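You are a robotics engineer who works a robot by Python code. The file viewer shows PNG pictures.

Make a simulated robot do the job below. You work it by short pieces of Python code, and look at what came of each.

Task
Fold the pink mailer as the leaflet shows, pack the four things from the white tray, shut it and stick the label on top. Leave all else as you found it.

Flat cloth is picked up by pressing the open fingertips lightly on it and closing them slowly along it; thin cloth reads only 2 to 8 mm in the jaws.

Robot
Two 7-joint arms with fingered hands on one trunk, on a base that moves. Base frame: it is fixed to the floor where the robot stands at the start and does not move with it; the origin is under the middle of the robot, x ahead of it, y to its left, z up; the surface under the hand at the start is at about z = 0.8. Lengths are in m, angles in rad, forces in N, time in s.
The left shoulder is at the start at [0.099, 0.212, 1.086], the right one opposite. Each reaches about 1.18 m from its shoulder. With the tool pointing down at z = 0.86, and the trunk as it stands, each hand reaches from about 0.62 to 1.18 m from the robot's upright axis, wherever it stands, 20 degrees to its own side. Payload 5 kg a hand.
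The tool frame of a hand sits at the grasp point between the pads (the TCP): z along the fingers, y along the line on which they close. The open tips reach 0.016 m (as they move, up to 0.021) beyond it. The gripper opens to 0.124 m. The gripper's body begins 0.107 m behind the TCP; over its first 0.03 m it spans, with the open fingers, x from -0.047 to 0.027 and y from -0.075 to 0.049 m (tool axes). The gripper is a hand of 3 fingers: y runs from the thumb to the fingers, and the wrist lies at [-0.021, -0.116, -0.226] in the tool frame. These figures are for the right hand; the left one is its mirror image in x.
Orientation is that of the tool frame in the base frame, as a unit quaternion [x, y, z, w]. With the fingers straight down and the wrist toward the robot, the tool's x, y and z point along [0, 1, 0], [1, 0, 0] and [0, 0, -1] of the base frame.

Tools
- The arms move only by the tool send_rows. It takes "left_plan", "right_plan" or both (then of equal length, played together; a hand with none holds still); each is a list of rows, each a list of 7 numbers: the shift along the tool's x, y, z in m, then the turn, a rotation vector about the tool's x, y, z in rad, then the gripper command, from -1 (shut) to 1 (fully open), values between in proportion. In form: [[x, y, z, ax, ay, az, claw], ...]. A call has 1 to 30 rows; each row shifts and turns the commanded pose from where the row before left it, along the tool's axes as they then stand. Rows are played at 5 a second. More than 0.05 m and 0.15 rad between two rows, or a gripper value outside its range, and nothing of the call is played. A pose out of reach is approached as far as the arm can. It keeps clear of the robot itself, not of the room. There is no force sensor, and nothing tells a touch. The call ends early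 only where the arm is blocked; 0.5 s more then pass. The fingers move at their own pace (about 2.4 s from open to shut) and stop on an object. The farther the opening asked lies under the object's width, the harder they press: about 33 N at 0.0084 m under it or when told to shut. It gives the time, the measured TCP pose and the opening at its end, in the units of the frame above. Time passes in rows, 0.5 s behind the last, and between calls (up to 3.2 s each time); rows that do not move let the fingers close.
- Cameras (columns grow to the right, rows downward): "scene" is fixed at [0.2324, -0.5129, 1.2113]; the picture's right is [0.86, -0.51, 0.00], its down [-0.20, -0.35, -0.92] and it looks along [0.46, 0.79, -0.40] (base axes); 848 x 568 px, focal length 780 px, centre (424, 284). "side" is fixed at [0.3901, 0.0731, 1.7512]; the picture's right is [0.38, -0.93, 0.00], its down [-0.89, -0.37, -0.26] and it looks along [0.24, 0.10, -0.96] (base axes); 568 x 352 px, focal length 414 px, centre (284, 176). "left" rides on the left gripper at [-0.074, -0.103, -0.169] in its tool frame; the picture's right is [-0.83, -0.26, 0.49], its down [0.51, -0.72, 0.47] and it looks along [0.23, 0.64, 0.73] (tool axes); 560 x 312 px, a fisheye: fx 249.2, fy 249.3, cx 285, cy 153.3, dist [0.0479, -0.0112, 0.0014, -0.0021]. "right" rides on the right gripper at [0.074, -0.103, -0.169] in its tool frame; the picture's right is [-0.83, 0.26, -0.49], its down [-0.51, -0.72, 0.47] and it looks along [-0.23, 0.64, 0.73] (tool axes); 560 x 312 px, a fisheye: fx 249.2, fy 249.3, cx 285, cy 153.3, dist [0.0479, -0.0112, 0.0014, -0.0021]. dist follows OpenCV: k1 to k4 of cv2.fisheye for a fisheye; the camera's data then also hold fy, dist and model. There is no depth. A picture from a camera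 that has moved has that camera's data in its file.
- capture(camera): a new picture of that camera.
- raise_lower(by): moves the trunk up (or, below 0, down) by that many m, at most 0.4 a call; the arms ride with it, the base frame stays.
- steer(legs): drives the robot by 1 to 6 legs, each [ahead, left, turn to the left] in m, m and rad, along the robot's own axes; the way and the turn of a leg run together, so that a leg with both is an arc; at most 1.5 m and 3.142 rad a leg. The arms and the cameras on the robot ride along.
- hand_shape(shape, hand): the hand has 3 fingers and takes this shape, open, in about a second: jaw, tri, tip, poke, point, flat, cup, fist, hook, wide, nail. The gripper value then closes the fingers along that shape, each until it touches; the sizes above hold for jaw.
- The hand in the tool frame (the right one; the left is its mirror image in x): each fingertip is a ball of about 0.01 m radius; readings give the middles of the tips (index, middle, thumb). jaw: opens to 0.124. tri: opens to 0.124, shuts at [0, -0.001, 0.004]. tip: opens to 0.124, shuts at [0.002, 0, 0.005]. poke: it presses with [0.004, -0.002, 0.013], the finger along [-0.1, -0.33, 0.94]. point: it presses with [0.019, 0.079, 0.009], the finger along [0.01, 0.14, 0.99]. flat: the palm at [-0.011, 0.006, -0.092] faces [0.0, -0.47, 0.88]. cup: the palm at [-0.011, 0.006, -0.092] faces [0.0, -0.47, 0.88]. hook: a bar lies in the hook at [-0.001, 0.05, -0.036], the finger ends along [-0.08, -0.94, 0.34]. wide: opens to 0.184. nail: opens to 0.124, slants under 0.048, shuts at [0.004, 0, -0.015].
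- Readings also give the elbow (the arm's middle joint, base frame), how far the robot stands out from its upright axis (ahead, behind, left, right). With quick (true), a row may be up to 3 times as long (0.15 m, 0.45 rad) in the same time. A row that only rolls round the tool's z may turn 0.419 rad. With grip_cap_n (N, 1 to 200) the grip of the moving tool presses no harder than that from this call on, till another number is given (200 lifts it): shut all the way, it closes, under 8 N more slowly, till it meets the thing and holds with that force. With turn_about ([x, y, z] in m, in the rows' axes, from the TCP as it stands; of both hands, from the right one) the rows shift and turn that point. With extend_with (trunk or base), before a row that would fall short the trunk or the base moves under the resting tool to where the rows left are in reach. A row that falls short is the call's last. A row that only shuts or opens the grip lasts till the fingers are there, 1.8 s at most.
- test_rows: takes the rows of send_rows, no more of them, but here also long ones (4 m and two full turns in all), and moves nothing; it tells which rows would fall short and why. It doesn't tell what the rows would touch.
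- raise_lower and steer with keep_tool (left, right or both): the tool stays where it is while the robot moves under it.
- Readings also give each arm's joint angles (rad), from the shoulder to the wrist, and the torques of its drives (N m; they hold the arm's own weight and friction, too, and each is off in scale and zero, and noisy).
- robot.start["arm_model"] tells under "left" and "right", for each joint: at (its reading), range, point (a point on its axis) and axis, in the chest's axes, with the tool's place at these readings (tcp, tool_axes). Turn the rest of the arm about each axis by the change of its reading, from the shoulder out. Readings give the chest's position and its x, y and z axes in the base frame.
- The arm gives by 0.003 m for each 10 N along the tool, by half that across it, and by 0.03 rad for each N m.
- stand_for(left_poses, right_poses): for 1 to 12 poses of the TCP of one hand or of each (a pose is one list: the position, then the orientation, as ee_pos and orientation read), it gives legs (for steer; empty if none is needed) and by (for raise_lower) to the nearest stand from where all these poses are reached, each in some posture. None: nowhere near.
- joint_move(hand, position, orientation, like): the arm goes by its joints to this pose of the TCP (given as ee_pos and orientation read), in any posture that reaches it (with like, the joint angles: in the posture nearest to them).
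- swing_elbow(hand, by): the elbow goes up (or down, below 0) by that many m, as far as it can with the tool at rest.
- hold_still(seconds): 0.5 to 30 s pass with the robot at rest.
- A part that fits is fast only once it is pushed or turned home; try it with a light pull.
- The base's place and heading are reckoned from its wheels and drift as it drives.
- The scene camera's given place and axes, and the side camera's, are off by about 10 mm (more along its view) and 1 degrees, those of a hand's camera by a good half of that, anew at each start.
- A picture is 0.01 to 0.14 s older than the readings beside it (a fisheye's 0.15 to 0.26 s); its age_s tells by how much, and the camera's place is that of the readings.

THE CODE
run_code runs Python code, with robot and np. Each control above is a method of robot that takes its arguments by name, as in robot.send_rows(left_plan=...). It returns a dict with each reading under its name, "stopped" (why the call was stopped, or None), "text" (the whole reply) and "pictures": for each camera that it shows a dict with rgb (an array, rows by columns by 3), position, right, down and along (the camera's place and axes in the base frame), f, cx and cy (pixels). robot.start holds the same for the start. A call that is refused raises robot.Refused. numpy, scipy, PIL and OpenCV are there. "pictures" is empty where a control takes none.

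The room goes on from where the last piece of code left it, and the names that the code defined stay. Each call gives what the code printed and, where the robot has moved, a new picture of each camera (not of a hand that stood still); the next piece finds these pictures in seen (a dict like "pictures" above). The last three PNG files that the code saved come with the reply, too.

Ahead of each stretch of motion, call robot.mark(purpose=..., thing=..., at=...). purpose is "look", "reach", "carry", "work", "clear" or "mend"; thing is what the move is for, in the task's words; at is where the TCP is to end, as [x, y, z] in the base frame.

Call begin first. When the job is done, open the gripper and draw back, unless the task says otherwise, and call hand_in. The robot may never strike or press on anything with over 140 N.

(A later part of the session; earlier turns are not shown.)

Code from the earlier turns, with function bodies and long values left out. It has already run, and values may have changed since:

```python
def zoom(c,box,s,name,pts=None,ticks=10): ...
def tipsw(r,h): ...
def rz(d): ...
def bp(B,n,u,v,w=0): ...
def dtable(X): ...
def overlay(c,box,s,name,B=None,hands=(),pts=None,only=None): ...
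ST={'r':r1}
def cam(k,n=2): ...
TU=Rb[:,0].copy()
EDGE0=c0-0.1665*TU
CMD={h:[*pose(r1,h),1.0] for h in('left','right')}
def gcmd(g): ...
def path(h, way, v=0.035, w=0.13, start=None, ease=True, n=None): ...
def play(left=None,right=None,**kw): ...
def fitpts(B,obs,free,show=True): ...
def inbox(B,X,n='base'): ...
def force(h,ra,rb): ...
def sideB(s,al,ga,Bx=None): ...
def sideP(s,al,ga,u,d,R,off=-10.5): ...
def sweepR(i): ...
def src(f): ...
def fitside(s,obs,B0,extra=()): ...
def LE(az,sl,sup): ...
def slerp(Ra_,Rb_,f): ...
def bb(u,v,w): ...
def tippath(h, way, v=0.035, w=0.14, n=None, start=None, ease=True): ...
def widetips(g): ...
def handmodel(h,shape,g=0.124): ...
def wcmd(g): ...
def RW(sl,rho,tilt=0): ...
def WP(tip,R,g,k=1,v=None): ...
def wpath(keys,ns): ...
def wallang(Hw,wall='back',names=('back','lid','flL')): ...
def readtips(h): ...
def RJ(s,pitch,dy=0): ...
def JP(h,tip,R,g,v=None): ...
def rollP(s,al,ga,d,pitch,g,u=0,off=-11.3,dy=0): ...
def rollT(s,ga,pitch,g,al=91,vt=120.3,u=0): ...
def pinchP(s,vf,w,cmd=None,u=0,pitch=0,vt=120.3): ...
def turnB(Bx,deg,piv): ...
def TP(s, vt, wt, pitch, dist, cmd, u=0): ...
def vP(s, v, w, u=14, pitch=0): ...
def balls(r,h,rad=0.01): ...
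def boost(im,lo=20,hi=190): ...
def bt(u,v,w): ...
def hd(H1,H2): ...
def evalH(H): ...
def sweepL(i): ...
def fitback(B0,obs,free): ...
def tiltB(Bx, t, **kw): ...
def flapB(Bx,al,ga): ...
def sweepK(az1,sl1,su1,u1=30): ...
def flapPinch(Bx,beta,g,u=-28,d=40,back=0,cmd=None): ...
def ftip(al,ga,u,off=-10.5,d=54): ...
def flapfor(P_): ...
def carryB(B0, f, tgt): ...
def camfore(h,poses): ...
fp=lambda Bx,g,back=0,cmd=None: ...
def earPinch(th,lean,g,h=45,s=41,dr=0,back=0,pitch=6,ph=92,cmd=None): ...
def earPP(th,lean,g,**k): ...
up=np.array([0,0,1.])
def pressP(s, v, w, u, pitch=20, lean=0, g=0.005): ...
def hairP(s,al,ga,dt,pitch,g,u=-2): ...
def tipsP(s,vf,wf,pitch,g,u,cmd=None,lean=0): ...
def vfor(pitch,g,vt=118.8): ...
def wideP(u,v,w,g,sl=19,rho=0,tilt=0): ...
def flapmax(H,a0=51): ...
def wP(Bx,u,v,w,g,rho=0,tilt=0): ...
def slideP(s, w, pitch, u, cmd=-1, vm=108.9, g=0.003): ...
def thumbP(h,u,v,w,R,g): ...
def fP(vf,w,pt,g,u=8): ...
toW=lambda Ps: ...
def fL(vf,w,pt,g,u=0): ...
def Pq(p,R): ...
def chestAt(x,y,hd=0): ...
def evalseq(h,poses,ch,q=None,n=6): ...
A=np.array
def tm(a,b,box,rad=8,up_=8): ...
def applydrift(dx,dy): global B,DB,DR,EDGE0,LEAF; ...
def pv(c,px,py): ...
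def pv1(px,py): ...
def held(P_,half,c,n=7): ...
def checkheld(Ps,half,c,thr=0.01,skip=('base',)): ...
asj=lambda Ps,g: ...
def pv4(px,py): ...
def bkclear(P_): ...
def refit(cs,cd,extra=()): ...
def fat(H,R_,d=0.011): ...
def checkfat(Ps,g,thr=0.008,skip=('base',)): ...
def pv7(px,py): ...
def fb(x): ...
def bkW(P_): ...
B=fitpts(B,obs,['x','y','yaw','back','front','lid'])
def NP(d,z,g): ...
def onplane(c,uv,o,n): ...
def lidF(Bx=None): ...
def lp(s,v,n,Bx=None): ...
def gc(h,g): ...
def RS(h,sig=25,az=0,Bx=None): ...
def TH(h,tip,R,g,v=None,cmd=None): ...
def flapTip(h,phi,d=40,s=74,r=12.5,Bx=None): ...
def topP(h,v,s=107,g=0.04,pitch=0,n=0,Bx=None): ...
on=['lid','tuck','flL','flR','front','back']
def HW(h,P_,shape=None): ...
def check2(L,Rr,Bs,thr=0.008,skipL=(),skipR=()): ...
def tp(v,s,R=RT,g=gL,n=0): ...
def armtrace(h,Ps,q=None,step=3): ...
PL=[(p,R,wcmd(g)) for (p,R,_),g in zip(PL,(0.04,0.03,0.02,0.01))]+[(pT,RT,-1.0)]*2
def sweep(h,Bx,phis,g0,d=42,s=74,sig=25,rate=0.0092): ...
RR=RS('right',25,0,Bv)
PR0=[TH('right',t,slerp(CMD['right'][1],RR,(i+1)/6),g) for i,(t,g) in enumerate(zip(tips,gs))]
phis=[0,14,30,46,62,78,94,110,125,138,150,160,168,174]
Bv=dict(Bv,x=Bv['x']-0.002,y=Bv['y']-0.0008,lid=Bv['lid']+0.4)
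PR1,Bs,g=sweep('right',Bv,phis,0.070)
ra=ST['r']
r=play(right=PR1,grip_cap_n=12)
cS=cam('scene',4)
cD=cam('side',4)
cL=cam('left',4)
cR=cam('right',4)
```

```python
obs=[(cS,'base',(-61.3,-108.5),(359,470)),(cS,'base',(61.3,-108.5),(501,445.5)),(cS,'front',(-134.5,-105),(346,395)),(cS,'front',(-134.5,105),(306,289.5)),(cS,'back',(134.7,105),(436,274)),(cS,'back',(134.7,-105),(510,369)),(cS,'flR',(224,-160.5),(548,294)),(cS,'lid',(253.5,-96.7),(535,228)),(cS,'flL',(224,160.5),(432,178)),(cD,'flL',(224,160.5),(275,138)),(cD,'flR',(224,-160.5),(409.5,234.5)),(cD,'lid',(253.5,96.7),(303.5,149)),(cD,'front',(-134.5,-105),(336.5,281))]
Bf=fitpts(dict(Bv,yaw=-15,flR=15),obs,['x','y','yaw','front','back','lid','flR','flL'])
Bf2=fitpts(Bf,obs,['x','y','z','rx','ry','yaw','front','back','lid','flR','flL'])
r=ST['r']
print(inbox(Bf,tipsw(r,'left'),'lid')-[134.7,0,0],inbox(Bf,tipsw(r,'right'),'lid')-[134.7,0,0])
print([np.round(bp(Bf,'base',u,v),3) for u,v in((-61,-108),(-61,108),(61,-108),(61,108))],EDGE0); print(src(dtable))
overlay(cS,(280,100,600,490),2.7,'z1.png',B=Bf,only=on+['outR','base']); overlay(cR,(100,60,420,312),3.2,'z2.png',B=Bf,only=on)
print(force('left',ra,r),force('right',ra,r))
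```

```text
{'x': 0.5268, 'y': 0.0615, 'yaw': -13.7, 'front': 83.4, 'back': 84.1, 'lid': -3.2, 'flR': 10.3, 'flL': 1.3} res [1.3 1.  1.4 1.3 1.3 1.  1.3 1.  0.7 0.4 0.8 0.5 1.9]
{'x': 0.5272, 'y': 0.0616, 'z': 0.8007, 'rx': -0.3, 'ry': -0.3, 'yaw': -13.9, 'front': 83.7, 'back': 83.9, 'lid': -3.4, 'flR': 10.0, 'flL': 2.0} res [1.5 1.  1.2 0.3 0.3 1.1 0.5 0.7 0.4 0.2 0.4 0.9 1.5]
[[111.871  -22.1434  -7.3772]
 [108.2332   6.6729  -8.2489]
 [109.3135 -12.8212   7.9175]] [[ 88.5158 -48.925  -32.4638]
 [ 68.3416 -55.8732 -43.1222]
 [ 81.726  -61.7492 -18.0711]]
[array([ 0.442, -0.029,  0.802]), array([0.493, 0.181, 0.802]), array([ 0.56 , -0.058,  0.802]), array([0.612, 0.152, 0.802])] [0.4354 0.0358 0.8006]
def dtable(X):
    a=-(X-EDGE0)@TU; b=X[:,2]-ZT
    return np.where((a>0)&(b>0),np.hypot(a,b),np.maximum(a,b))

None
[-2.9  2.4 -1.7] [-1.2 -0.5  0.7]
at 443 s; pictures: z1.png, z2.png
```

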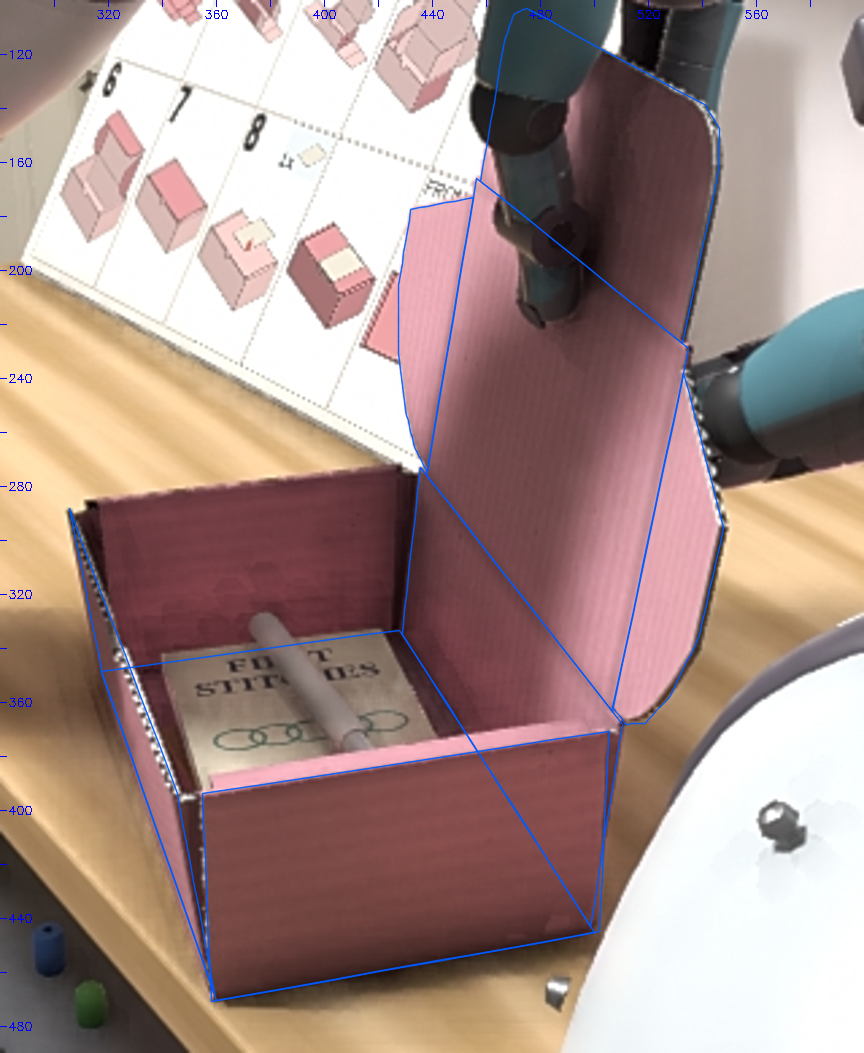

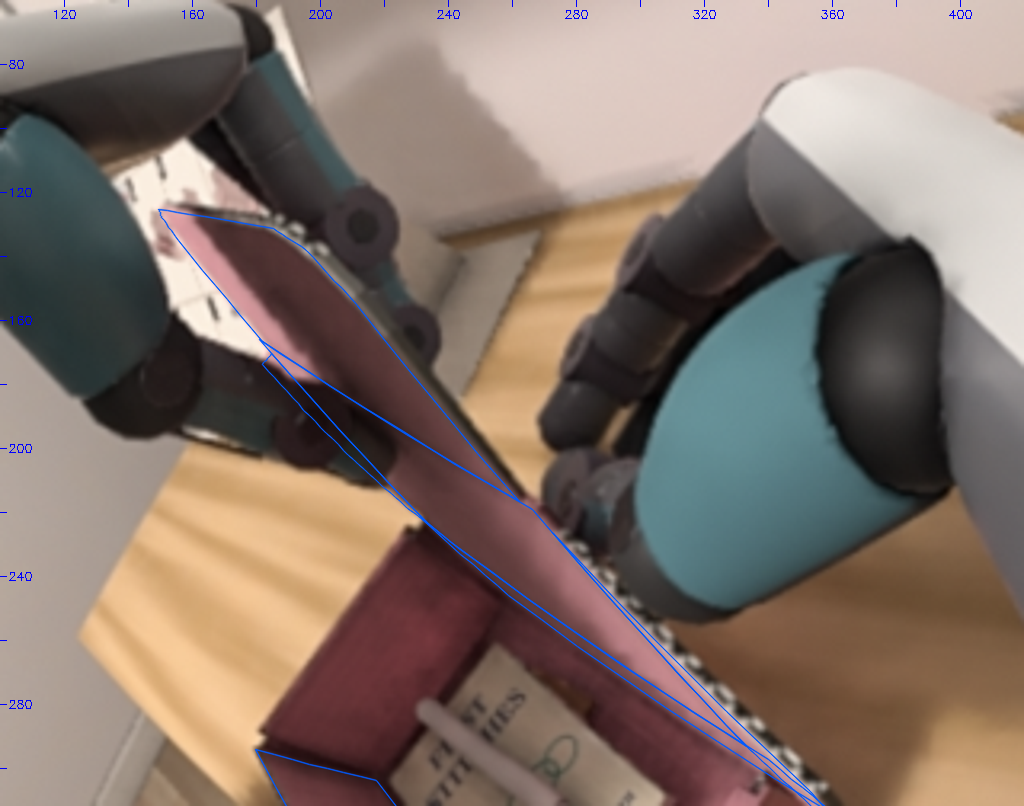

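```python
B_keep=dict(B); B=dict(Bf)
way=[TH('right',lp(76,-95,-12,Bv),RR,0.02),TH('right',lp(74,-140,-26,Bv),RR,0.04)]
Ps=path('right',way,v=0.025)
print(len(Ps)); check2(None,Ps,B,thr=0.004)
robot.mark(purpose='mend',thing='right lid flap of the pink mailer',at=[float(v) for v in Ps[-1][0]])
r=play(right=Ps)
cS=cam('scene',3); cD=cam('side',3)
print(r['left_fingertips'])
overlay(cS,(280,100,680,500),2.4,'z1.png',B=Bf,only=on+['outR','base'])
```

```text
6
left 6 {'middle/lid': (-4.6, 0), 'middle/tuck': (-1.7, 0), 'thumb/lid': (-6.3, 0), 'thumb/tuck': (-2.5, 0)}
   q range [ 1.85  0.27 -0.89  1.54  0.52 -1.93  0.86] [ 1.94  0.35 -0.72  1.54  0.68 -1.86  0.98]
right 6 {}
   q range [ 1.75  0.57 -0.97  1.17  1.79 -0.92  0.45] [ 1.78  0.64 -0.89  1.45  1.9  -0.78  0.69]
camfore 112 112
right p [ 0.6898 -0.091   0.9462] err mm [-0.5  0.5 -1.7] deg [-0.1 -0.2 -0.1] w 0.0381 q [ 1.79  0.58 -0.9   1.17  1.91 -0.92  0.44] tq [68.66, 6.36, 17.79, 9.79, 0.66, 0.93, -0.17]
t 444.8 stopped None chest [-0.1885, -0.0143, 1.0989]
[[-0.0118, 0.0048, 0.0052], [0.0172, 0.0071, 0.0041], [-0.0008, -0.011, 0.003]]
at 445 s; pictures: scene, right, side, z1.png
```

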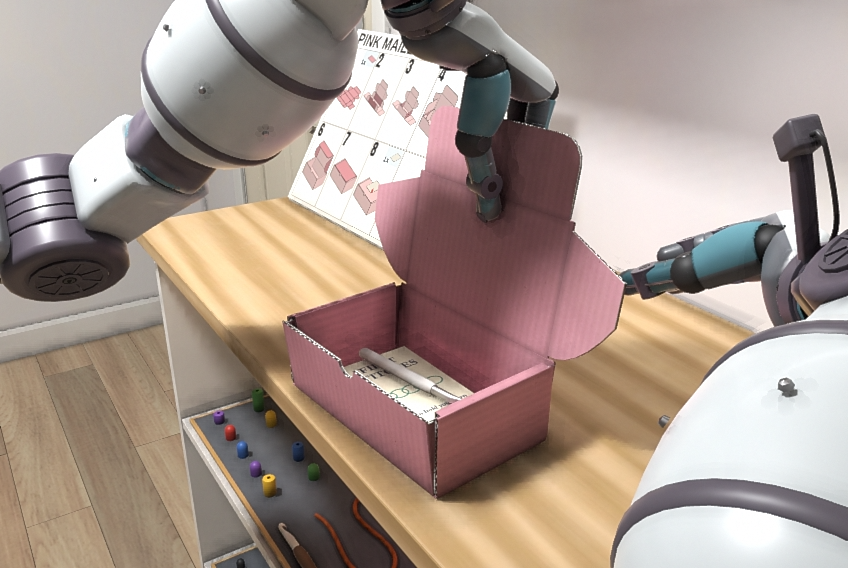

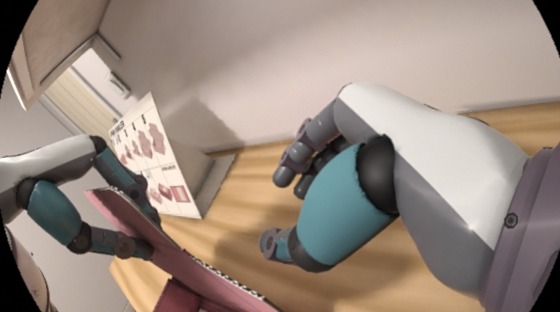

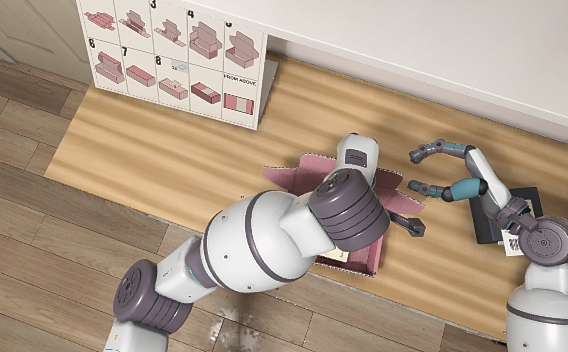

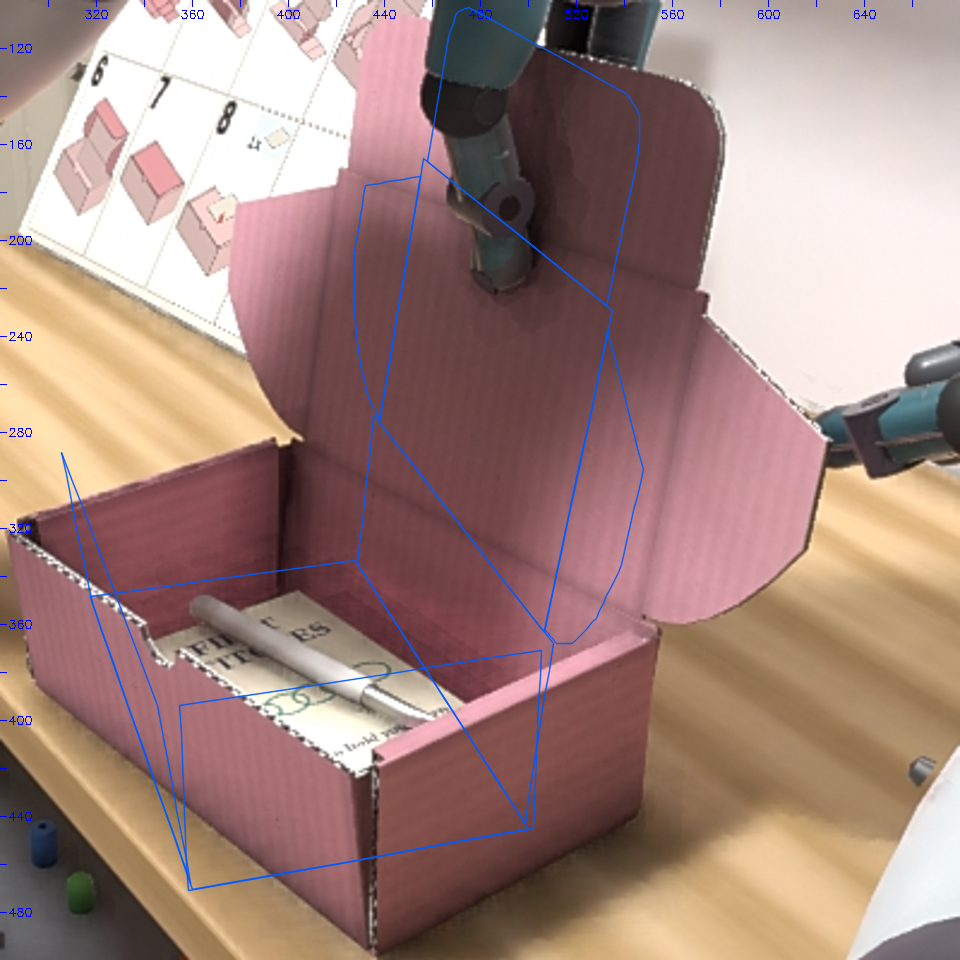

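```python
obs=[(cS,'base',(-61.3,-108.5),(435.5,497)),(cS,'base',(61.3,-108.5),(546,439)),(cS,'front',(-134.5,-105),(430,422)),(cS,'front',(-134.5,105),(283.5,321.5)),(cS,'back',(134.7,105),(405,283.5)),(cS,'back',(134.7,-105),(554.5,362.5)),(cS,'flR',(224,-160.5),(625,283)),(cS,'lid',(253.5,-96.7),(574.5,222.5)),(cS,'flL',(224,160.5),(378,184)),(cS,'lid',(253.5,96.7),(422,170)),(cD,'flL',(224,160.5),(264,167)),(cD,'flR',(224,-160.5),(424.5,205))]
Bf=fitpts(dict(Bv,yaw=8,flR=10),obs,['x','y','yaw','front','back','lid','flR','flL'])
r=ST['r']
print(inbox(Bf,tipsw(r,'left'),'lid')-[134.7,0,0],inbox(Bf,tipsw(r,'right'),'lid')-[134.7,0,0])
print([np.round(bp(Bf,'base',u,v),3) for u,v in((-61,-108),(-61,108),(61,-108),(61,108))],TU)
overlay(cD,(250,130,450,290),5,'z2.png',B=Bf,only=on)
```

```text
{'x': 0.522, 'y': 0.026, 'yaw': 9.0, 'front': 84.8, 'back': 82.3, 'lid': -1.5, 'flR': 6.9, 'flL': 2.9} res [2.1 0.9 2.9 1.3 1.7 1.7 0.4 0.6 2.4 1.4 0.8 0.5]
[[108.8706 -22.2486  -4.5644]
 [109.7932   6.8332  -5.5116]
 [109.1495 -11.9208  11.8289]] [[  92.5673 -132.3743  -91.3709]
 [  69.9062 -142.2807  -95.1941]
 [  77.6914 -138.398   -32.682 ]]
[array([ 0.479, -0.09 ,  0.802]), array([0.445, 0.123, 0.802]), array([ 0.599, -0.071,  0.802]), array([0.565, 0.142, 0.802])] [0.999  0.0441 0.    ]
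at 445 s; pictures: z2.png
```

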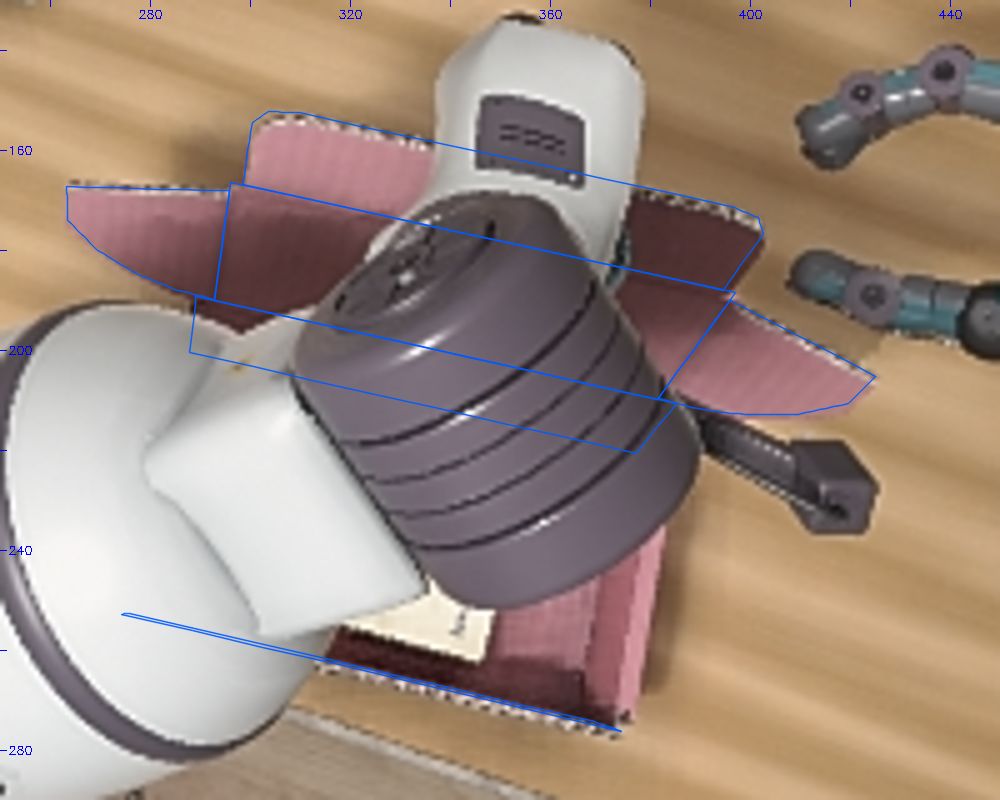

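```python
B=dict(Bf); uu=rz(B['yaw'])@A([1,0,0]); vv=rz(B['yaw'])@A([0,1,0])
p,R,g=CMD['left']; ra=ST['r']; p_free=p.copy()
Ps=[(p-uu*0.004*f-up*0.009*f,R,g) for f in (0.35,0.7,1.0)]
robot.mark(purpose='work',thing='lid of the pink mailer',at=[float(v) for v in Ps[-1][0]])
r=play(left=Ps)
print(force('left',ra,r),r['left_fingertips'])
cS=cam('scene',3); cD=cam('side',3)
overlay(cS,(270,100,670,510),2.4,'z1.png',B=Bf,only=on+['outR','base'])
```

```text
left p [0.6059 0.03   0.9854] err mm [-2.2  1.1  7.7] deg [-0.1 -0.5 -0.1] w 0.0002 q [ 1.82  0.25 -0.69  1.56  0.48 -1.95  0.84] tq [33.06, -5.33, 8.61, 5.45, 0.66, -0.01, 0.05]
t 446.1 stopped None chest [-0.1903, -0.0128, 1.1001]
[ 0.7  3.2 13.5] [[-0.0124, 0.0075, 0.0054], [0.0148, 0.0047, 0.0034], [-0.0075, -0.0104, 0.003]]
at 446 s; pictures: scene, left, side, z1.png
```

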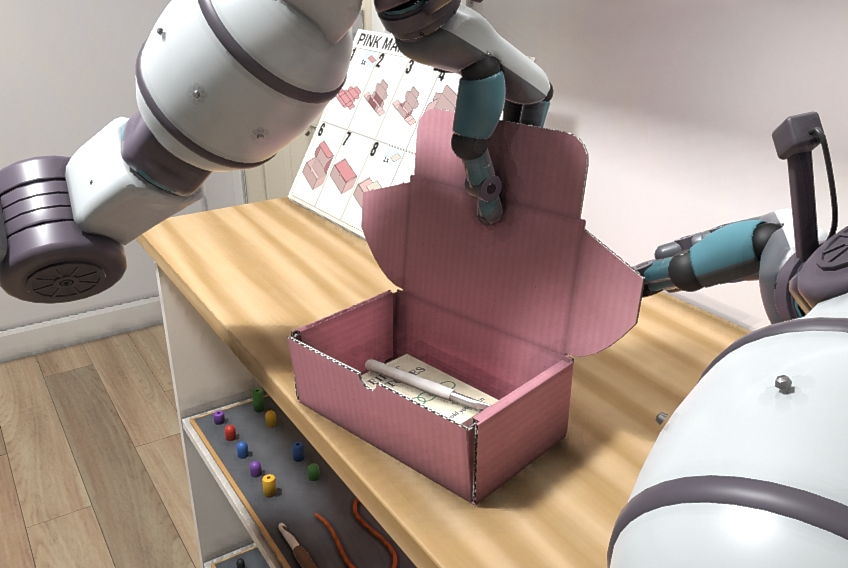

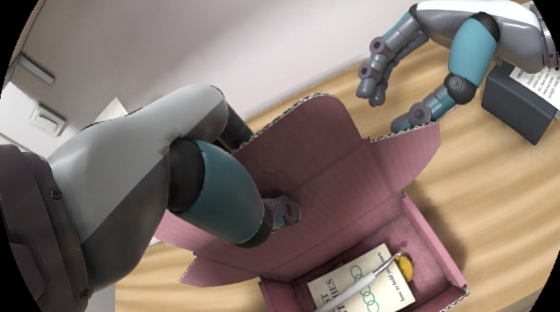

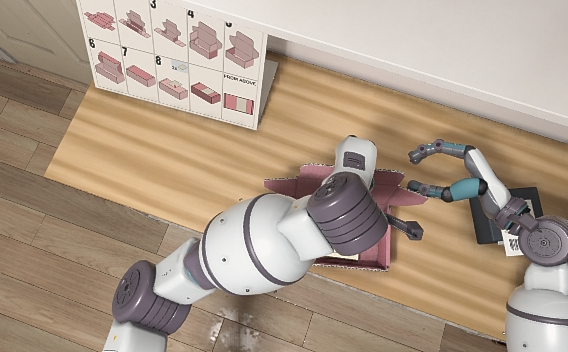

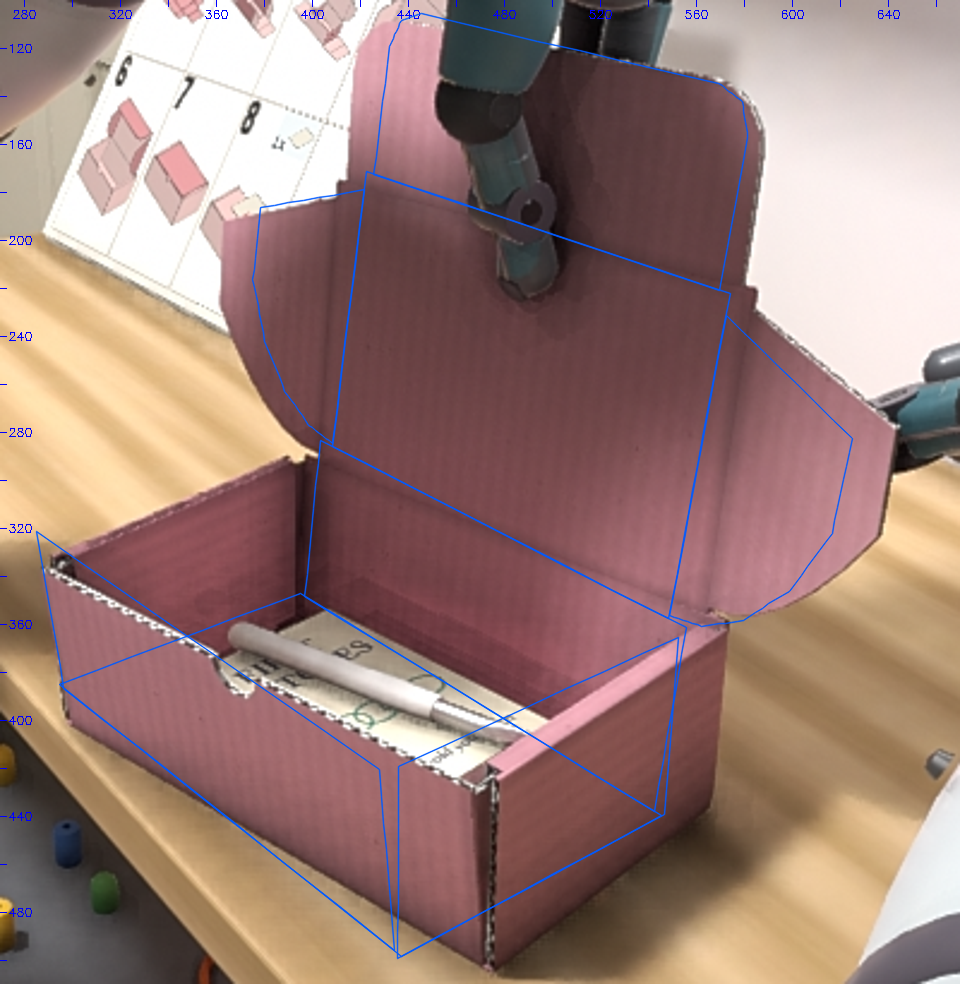

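```python
zoom(cD,(250,140,450,290),5,'z2.png')
obs=[(cS,'base',(-61.3,-108.5),(475,503)),(cS,'base',(61.3,-108.5),(565,436)),(cS,'front',(-134.5,-105),(470,428.5)),(cS,'front',(-134.5,105),(289.5,337)),(cS,'back',(134.7,105),(399,290)),(cS,'back',(134.7,-105),(573,358)),(cS,'flR',(224,-160.5),(643,277)),(cS,'lid',(253.5,-96.7),(584.5,220)),(cS,'flL',(224,160.5),(363,192)),(cS,'lid',(253.5,96.7),(411,175)),(cD,'flL',(224,160.5),(264.5,181)),(cD,'flR',(224,-160.5),(428,198)),(cL,'flR',(224,-160.5),(439,122.5)),(cL,'lid',(253.5,-96.7),(366,136))]
cL=cam('left',3); obs=[(cL if c is not cS and c is not cD else c,a,b,d) for c,a,b,d in obs]
Bf=fitpts(dict(Bf,yaw=17),obs,['x','y','yaw','front','back','lid','flR','flL'])
Bf2=fitpts(Bf,obs,['x','y','z','rx','ry','yaw','front','back','lid','flR','flL'])
print(inbox(Bf,tipsw(r,'left'),'lid')-[134.7,0,0],inbox(Bf,tipsw(r,'right'),'lid')-[134.7,0,0])
print([np.round(bp(Bf,'base',u,v),3) for u,v in((-61,-108),(-61,108),(61,-108),(61,108))],TU)
overlay(cS,(270,100,670,510),2.4,'z1.png',B=Bf,only=on+['outR','base']); overlay(cL,(160,20,560,312),2.5,'z3.png',B=Bf,only=on)
```

```text
{'x': 0.5266, 'y': 0.0103, 'yaw': 17.4, 'front': 84.9, 'back': 81.2, 'lid': 3.1, 'flR': 11.6, 'flL': 1.5} res [1.3 0.9 2.5 1.9 2.  1.5 1.8 0.2 0.7 0.6 1.7 0.2 2.7 3.4]
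{'x': 0.529, 'y': 0.012, 'z': 0.7999, 'rx': -0.1, 'ry': -0.6, 'yaw': 17.0, 'front': 85.2, 'back': 82.3, 'lid': 1.1, 'flR': 10.8, 'flL': 2.8} res [1.7 0.7 1.8 0.4 1.3 0.6 2.4 0.7 1.1 0.7 2.  0.6 2.1 2.4]
[[106.3377 -17.9375  -4.5008]
 [108.3792   9.4024  -4.29  ]
 [107.791  -11.2967  12.9339]] [[  85.5019 -138.3091  -74.6409]
 [  63.1296 -148.5361  -74.1729]
 [  74.2492 -137.8479  -14.7189]]
[array([ 0.501, -0.111,  0.802]), array([0.436, 0.095, 0.802]), array([ 0.617, -0.075,  0.802]), array([0.553, 0.132, 0.802])] [0.999  0.0441 0.    ]
at 446 s; pictures: z2.png, z1.png, z3.png
```

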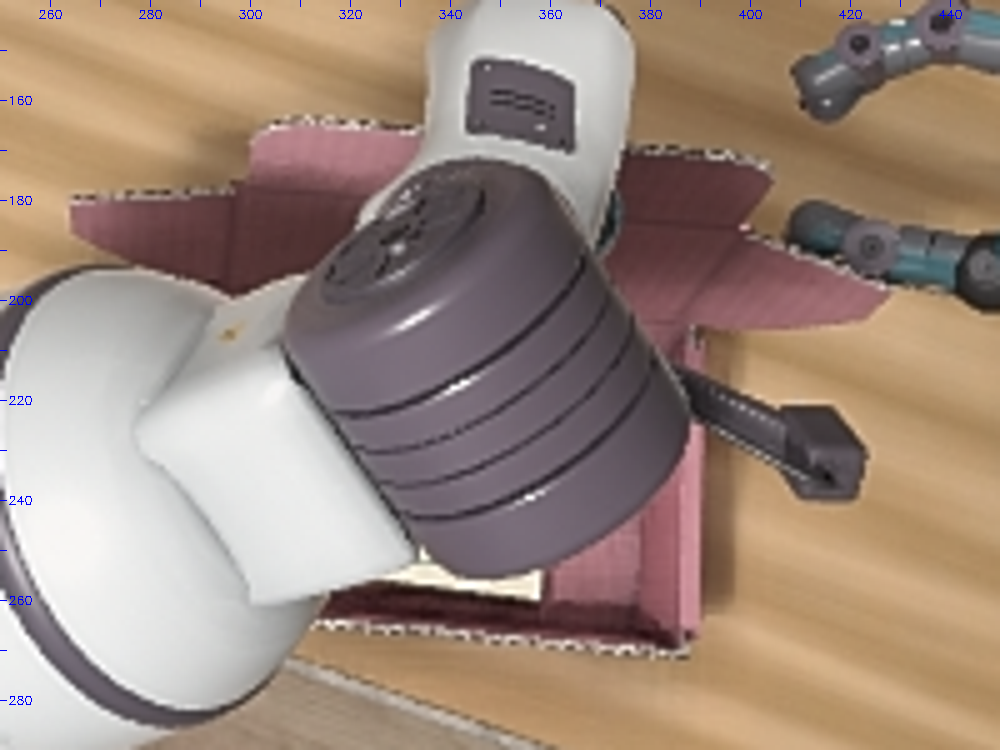

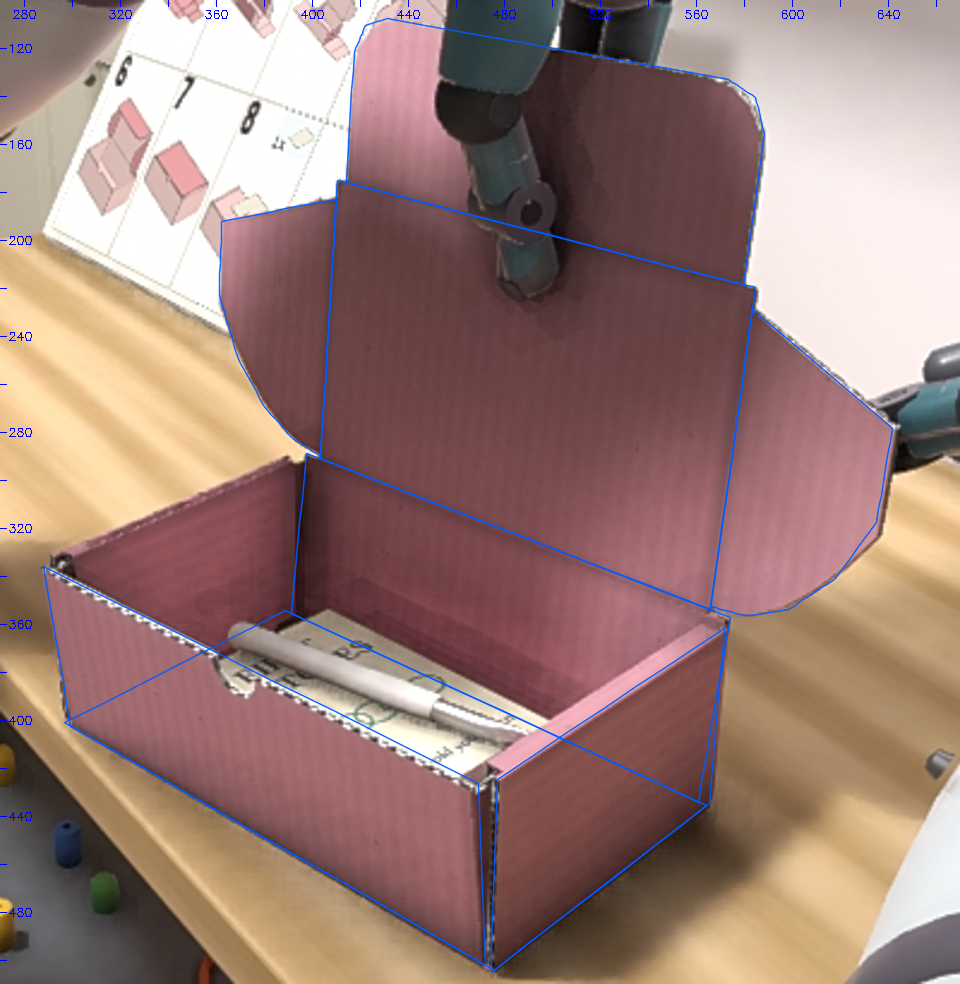

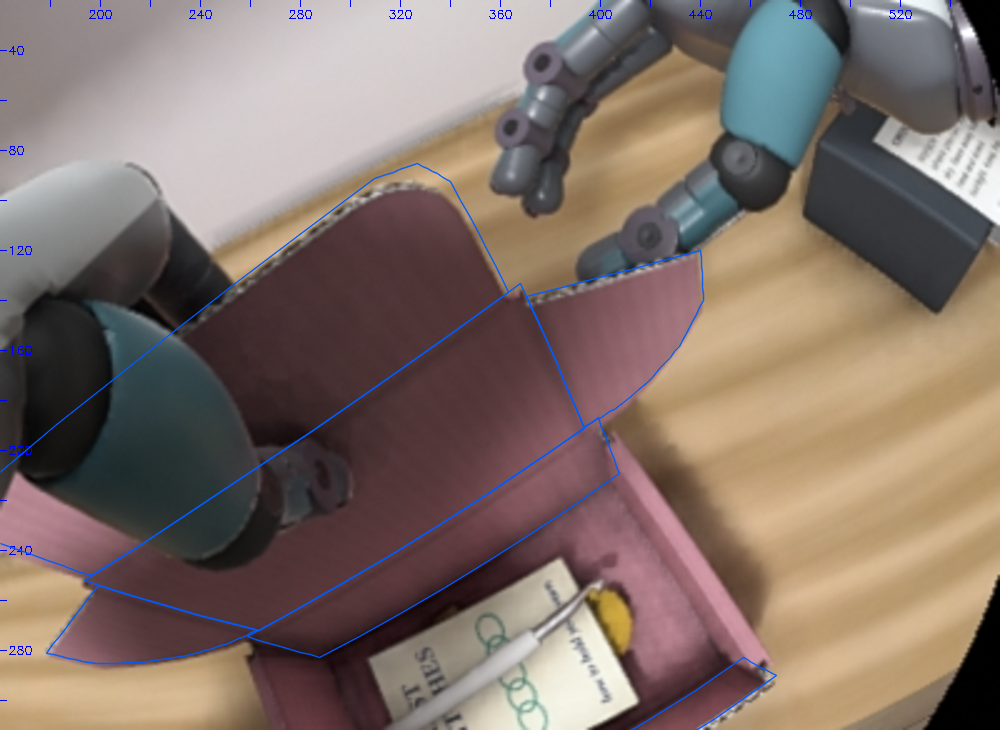

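```python
B=dict(Bf); uu=rz(B['yaw'])@A([1,0,0]); vv=rz(B['yaw'])@A([0,1,0])
Bv=dict(Bf,x=Bf['x']-0.003*uu[0],y=Bf['y']-0.003*uu[1])
PR1,Bs,g=sweep('right',Bv,[4,14,26,38,50],0.040,d=45)
Rn=PR1[0][1]
PR1=[TH('right',flapTip('right',ph,45,74,Bx=Bv),slerp(CMD['right'][1],Rn,min(1,(i+1)/3)),0.04) for i,ph in enumerate([4,14,26,38,50])]
robot.mark(purpose='work',thing='right lid flap of the pink mailer',at=[float(v) for v in PR1[-1][0]])
rb=ST['r']
r=play(right=PR1)
print(force('left',ra,r),force('right',rb,r),r['left_fingertips'],r['right_fingertips'])
cS=cam('scene',2); cD=cam('side',2); cL=cam('left',2)
overlay(cS,(270,100,670,510),2.4,'z1.png',B=dict(Bf,flR=50),only=on+['outR','base']); overlay(cL,(160,20,560,312),2.5,'z3.png',B=dict(Bf,flR=50),only=on)
```

```text
right p [ 0.6454 -0.0986  0.9498] err mm [-0.2 -0.2  0.3] deg [-0.2  0.1 -0.1] w 0.0404 q [ 1.77  0.62 -0.88  1.24  1.95 -1.02  0.45] tq [66.93, 4.58, 17.4, 10.86, 1.3, 0.57, -0.15]
t 447.6 stopped None chest [-0.191, -0.0129, 1.1001]
[-0.4  1.9 13.6] [ 1.5 -2.8  0.1] [[-0.009, 0.0062, 0.005], [0.0151, 0.0061, 0.003], [-0.0059, -0.0095, 0.0023]] [[0.0088, 0.03, 0.0053], [-0.0158, 0.0296, 0.0052], [0.0, -0.029, 0.0027]]
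at 448 s; pictures: scene, right, side, z1.png, z3.png
```

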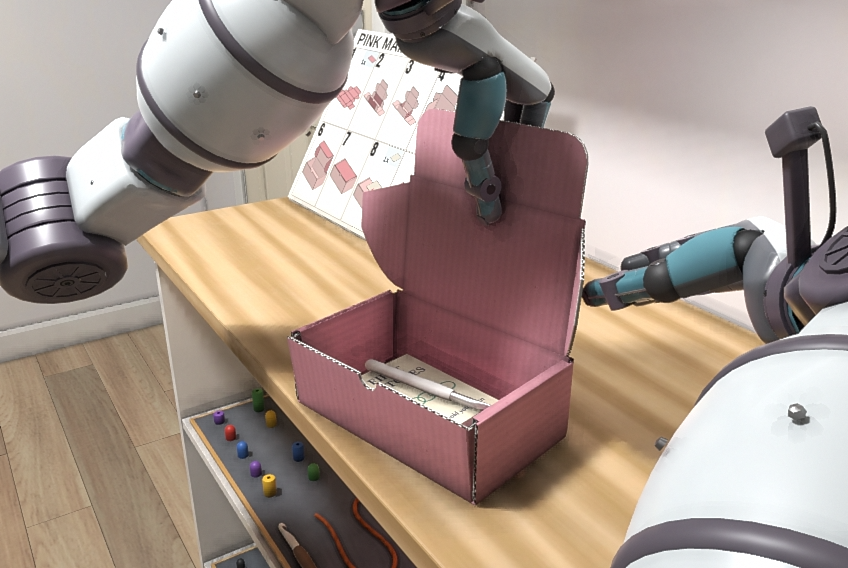

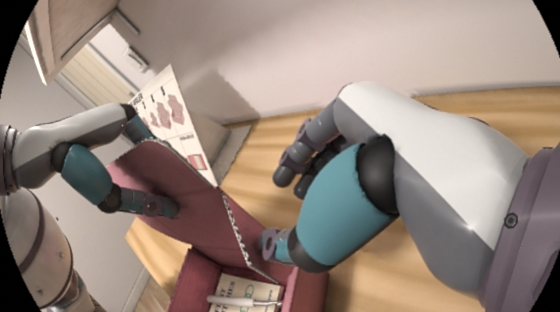

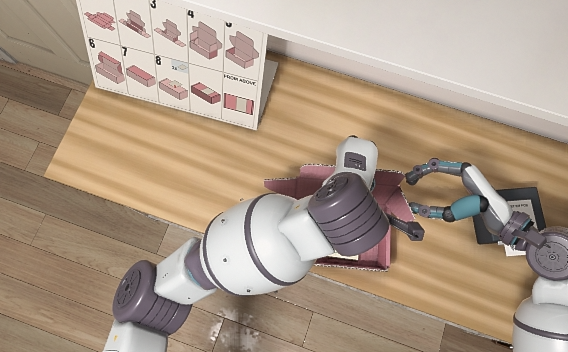

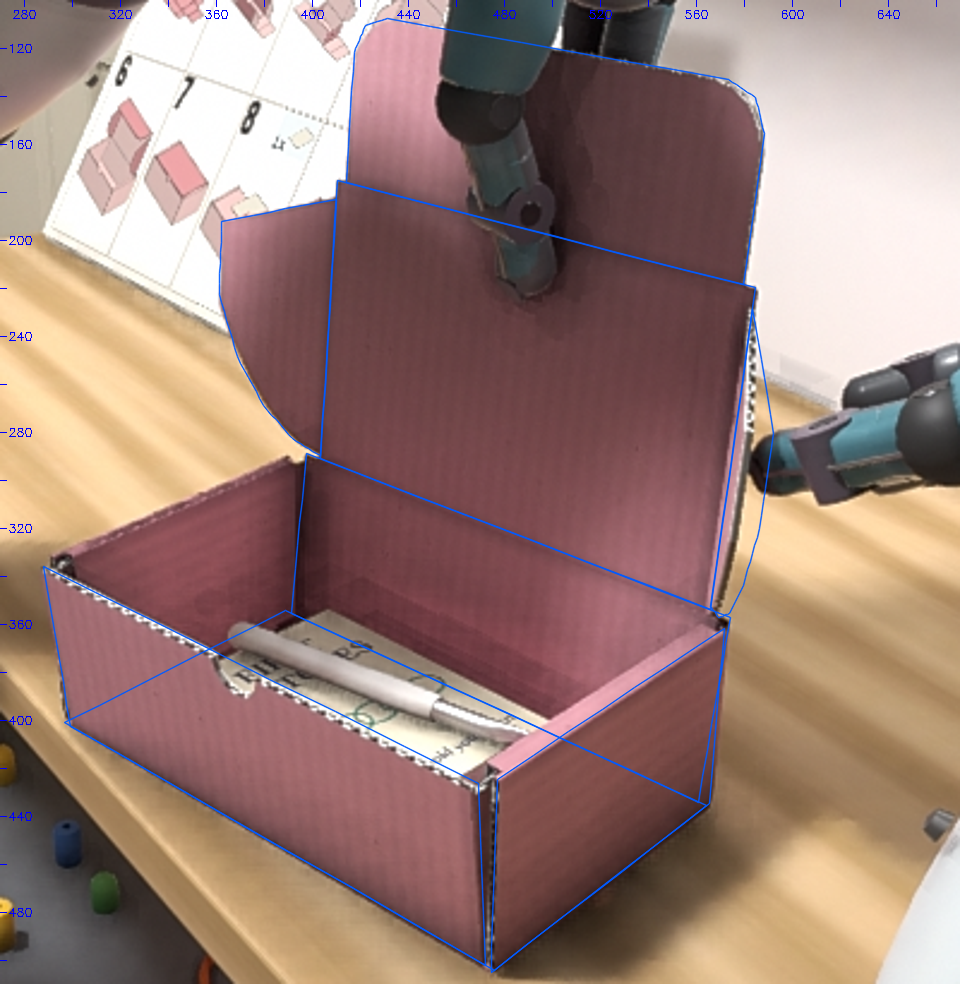

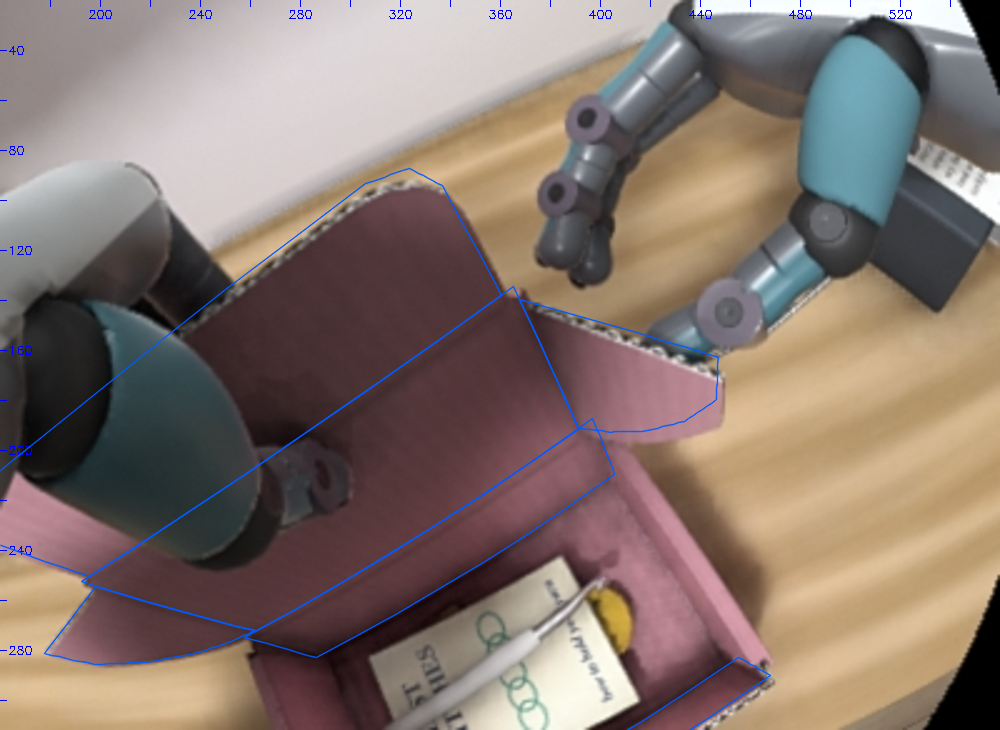

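```python
phis2=[62,78,94,110,125,138,150,160,168,174]
PR1,Bs,g=sweep('right',Bv,phis2,0.040,d=43)
robot.mark(purpose='work',thing='right lid flap of the pink mailer',at=[float(v) for v in PR1[-1][0]])
r=play(right=PR1)
print(force('left',ra,r),force('right',rb,r),r['left_fingertips'],r['right_fingertips'])
print(inbox(Bv,tipsw(r,'right'),'lid')-[134.7,0,0])
cS=cam('scene',2); cD=cam('side',2); cL=cam('left',2)
overlay(cS,(270,100,670,510),2.4,'z1.png',B=dict(Bf,flR=174),only=on+['outR','base']); zoom(cL,(260,80,480,260),4.5,'z3.png')
```

```text
right p [ 0.6133 -0.0234  0.9502] err mm [-2.7  0.5  0.1] deg [ 0.   0.1 -0.1] w 0.0278 q [ 1.77  0.61 -0.95  1.39  1.87 -0.9   0.61] tq [65.62, 5.96, 18.65, 8.16, 0.54, 1.51, 0.02]
t 450.6 stopped None chest [-0.1905, -0.0122, 1.0997]
[ 3.2 -0.3 12.8] [-3.5 -2.   0.9] [[-0.009, 0.0062, 0.005], [0.0155, 0.0074, 0.0031], [-0.0033, -0.0087, 0.0036]] [[0.0083, 0.0193, 0.0028], [-0.0154, 0.0209, 0.0037], [0.0018, -0.0173, 0.0024]]
[[ 82.112  -52.0277 -14.94  ]
 [ 60.2356 -61.1975 -16.489 ]
 [ 76.4527 -55.0855  21.6741]]
at 451 s; pictures: scene, right, side, z1.png, z3.png
```

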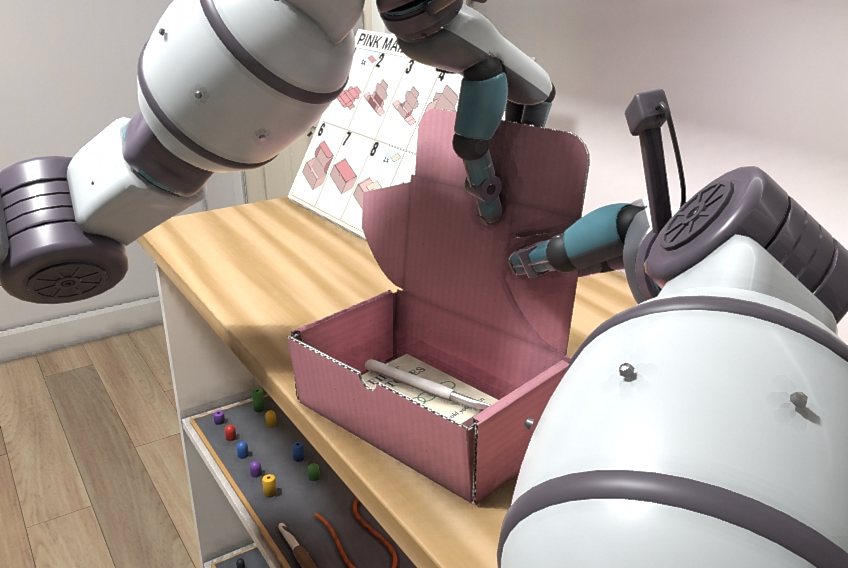

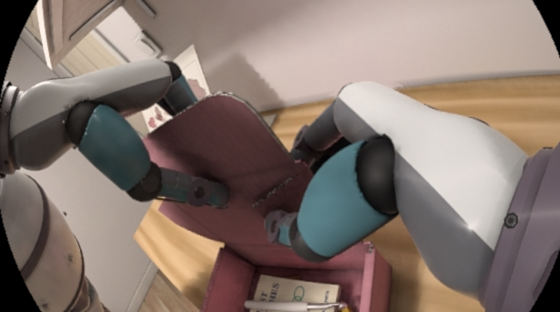

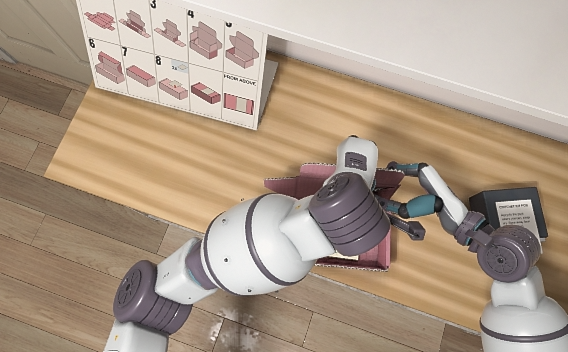

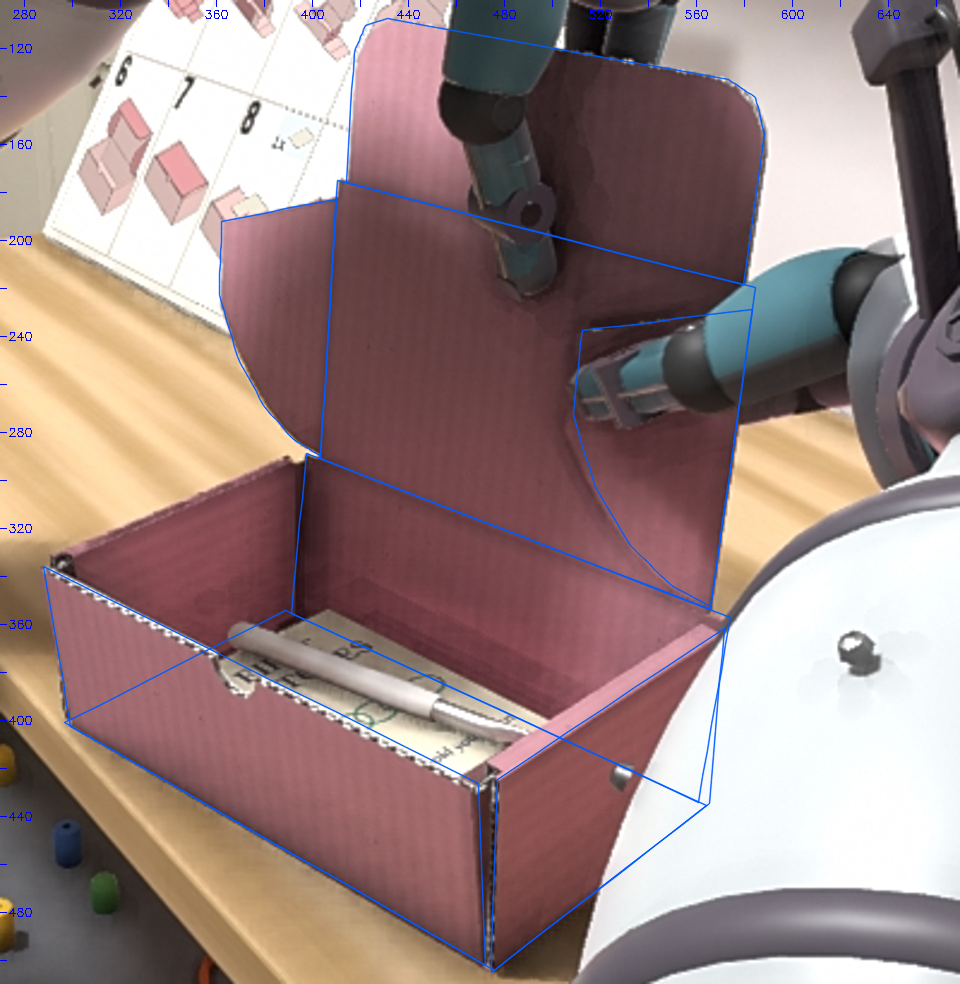

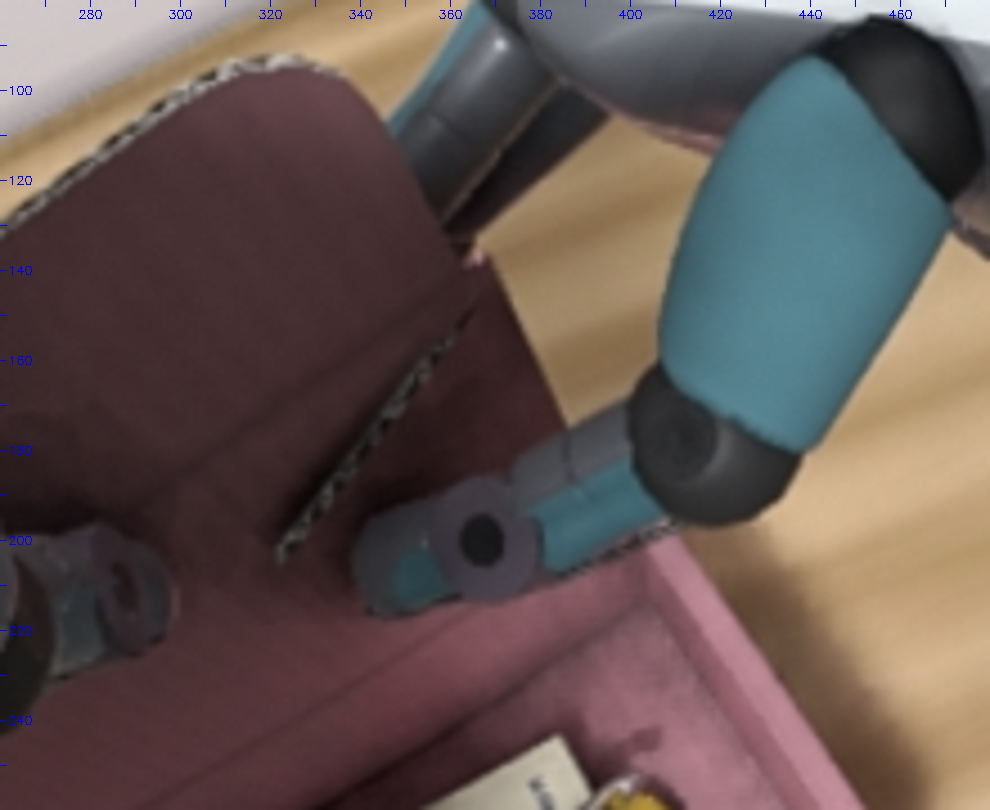

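```python
p,R,_=CMD['right']
r=play(right=[(p,R,gcmd(0.004))]*2)
print(force('right',rb,r),r['right_fingertips'])
print(inbox(Bv,tipsw(r,'right'),'lid')-[134.7,0,0])
cL=cam('left',2); zoom(cL,(260,80,480,260),4.5,'z3.png')
```

```text
right p [ 0.6129 -0.0238  0.9503] err mm [-3.1  0.1  0.2] deg [ 0.   0.2 -0.2] w 0.0152 q [ 1.77  0.61 -0.95  1.39  1.87 -0.9   0.61] tq [66.0, 6.11, 18.64, 7.88, 0.46, 1.43, -0.21]
t 452.0 stopped None chest [-0.1905, -0.0124, 1.0997]
[-3.2 -1.3  1.2] [[0.009, 0.0131, 0.0029], [-0.0156, 0.0138, 0.0037], [0.0008, -0.0118, 0.0018]]
[[ 82.748  -51.9302  -8.2584]
 [ 60.095  -61.5625  -8.8484]
 [ 75.8567 -56.2921  16.6804]]
at 452 s; pictures: scene, right, side, z3.png
```

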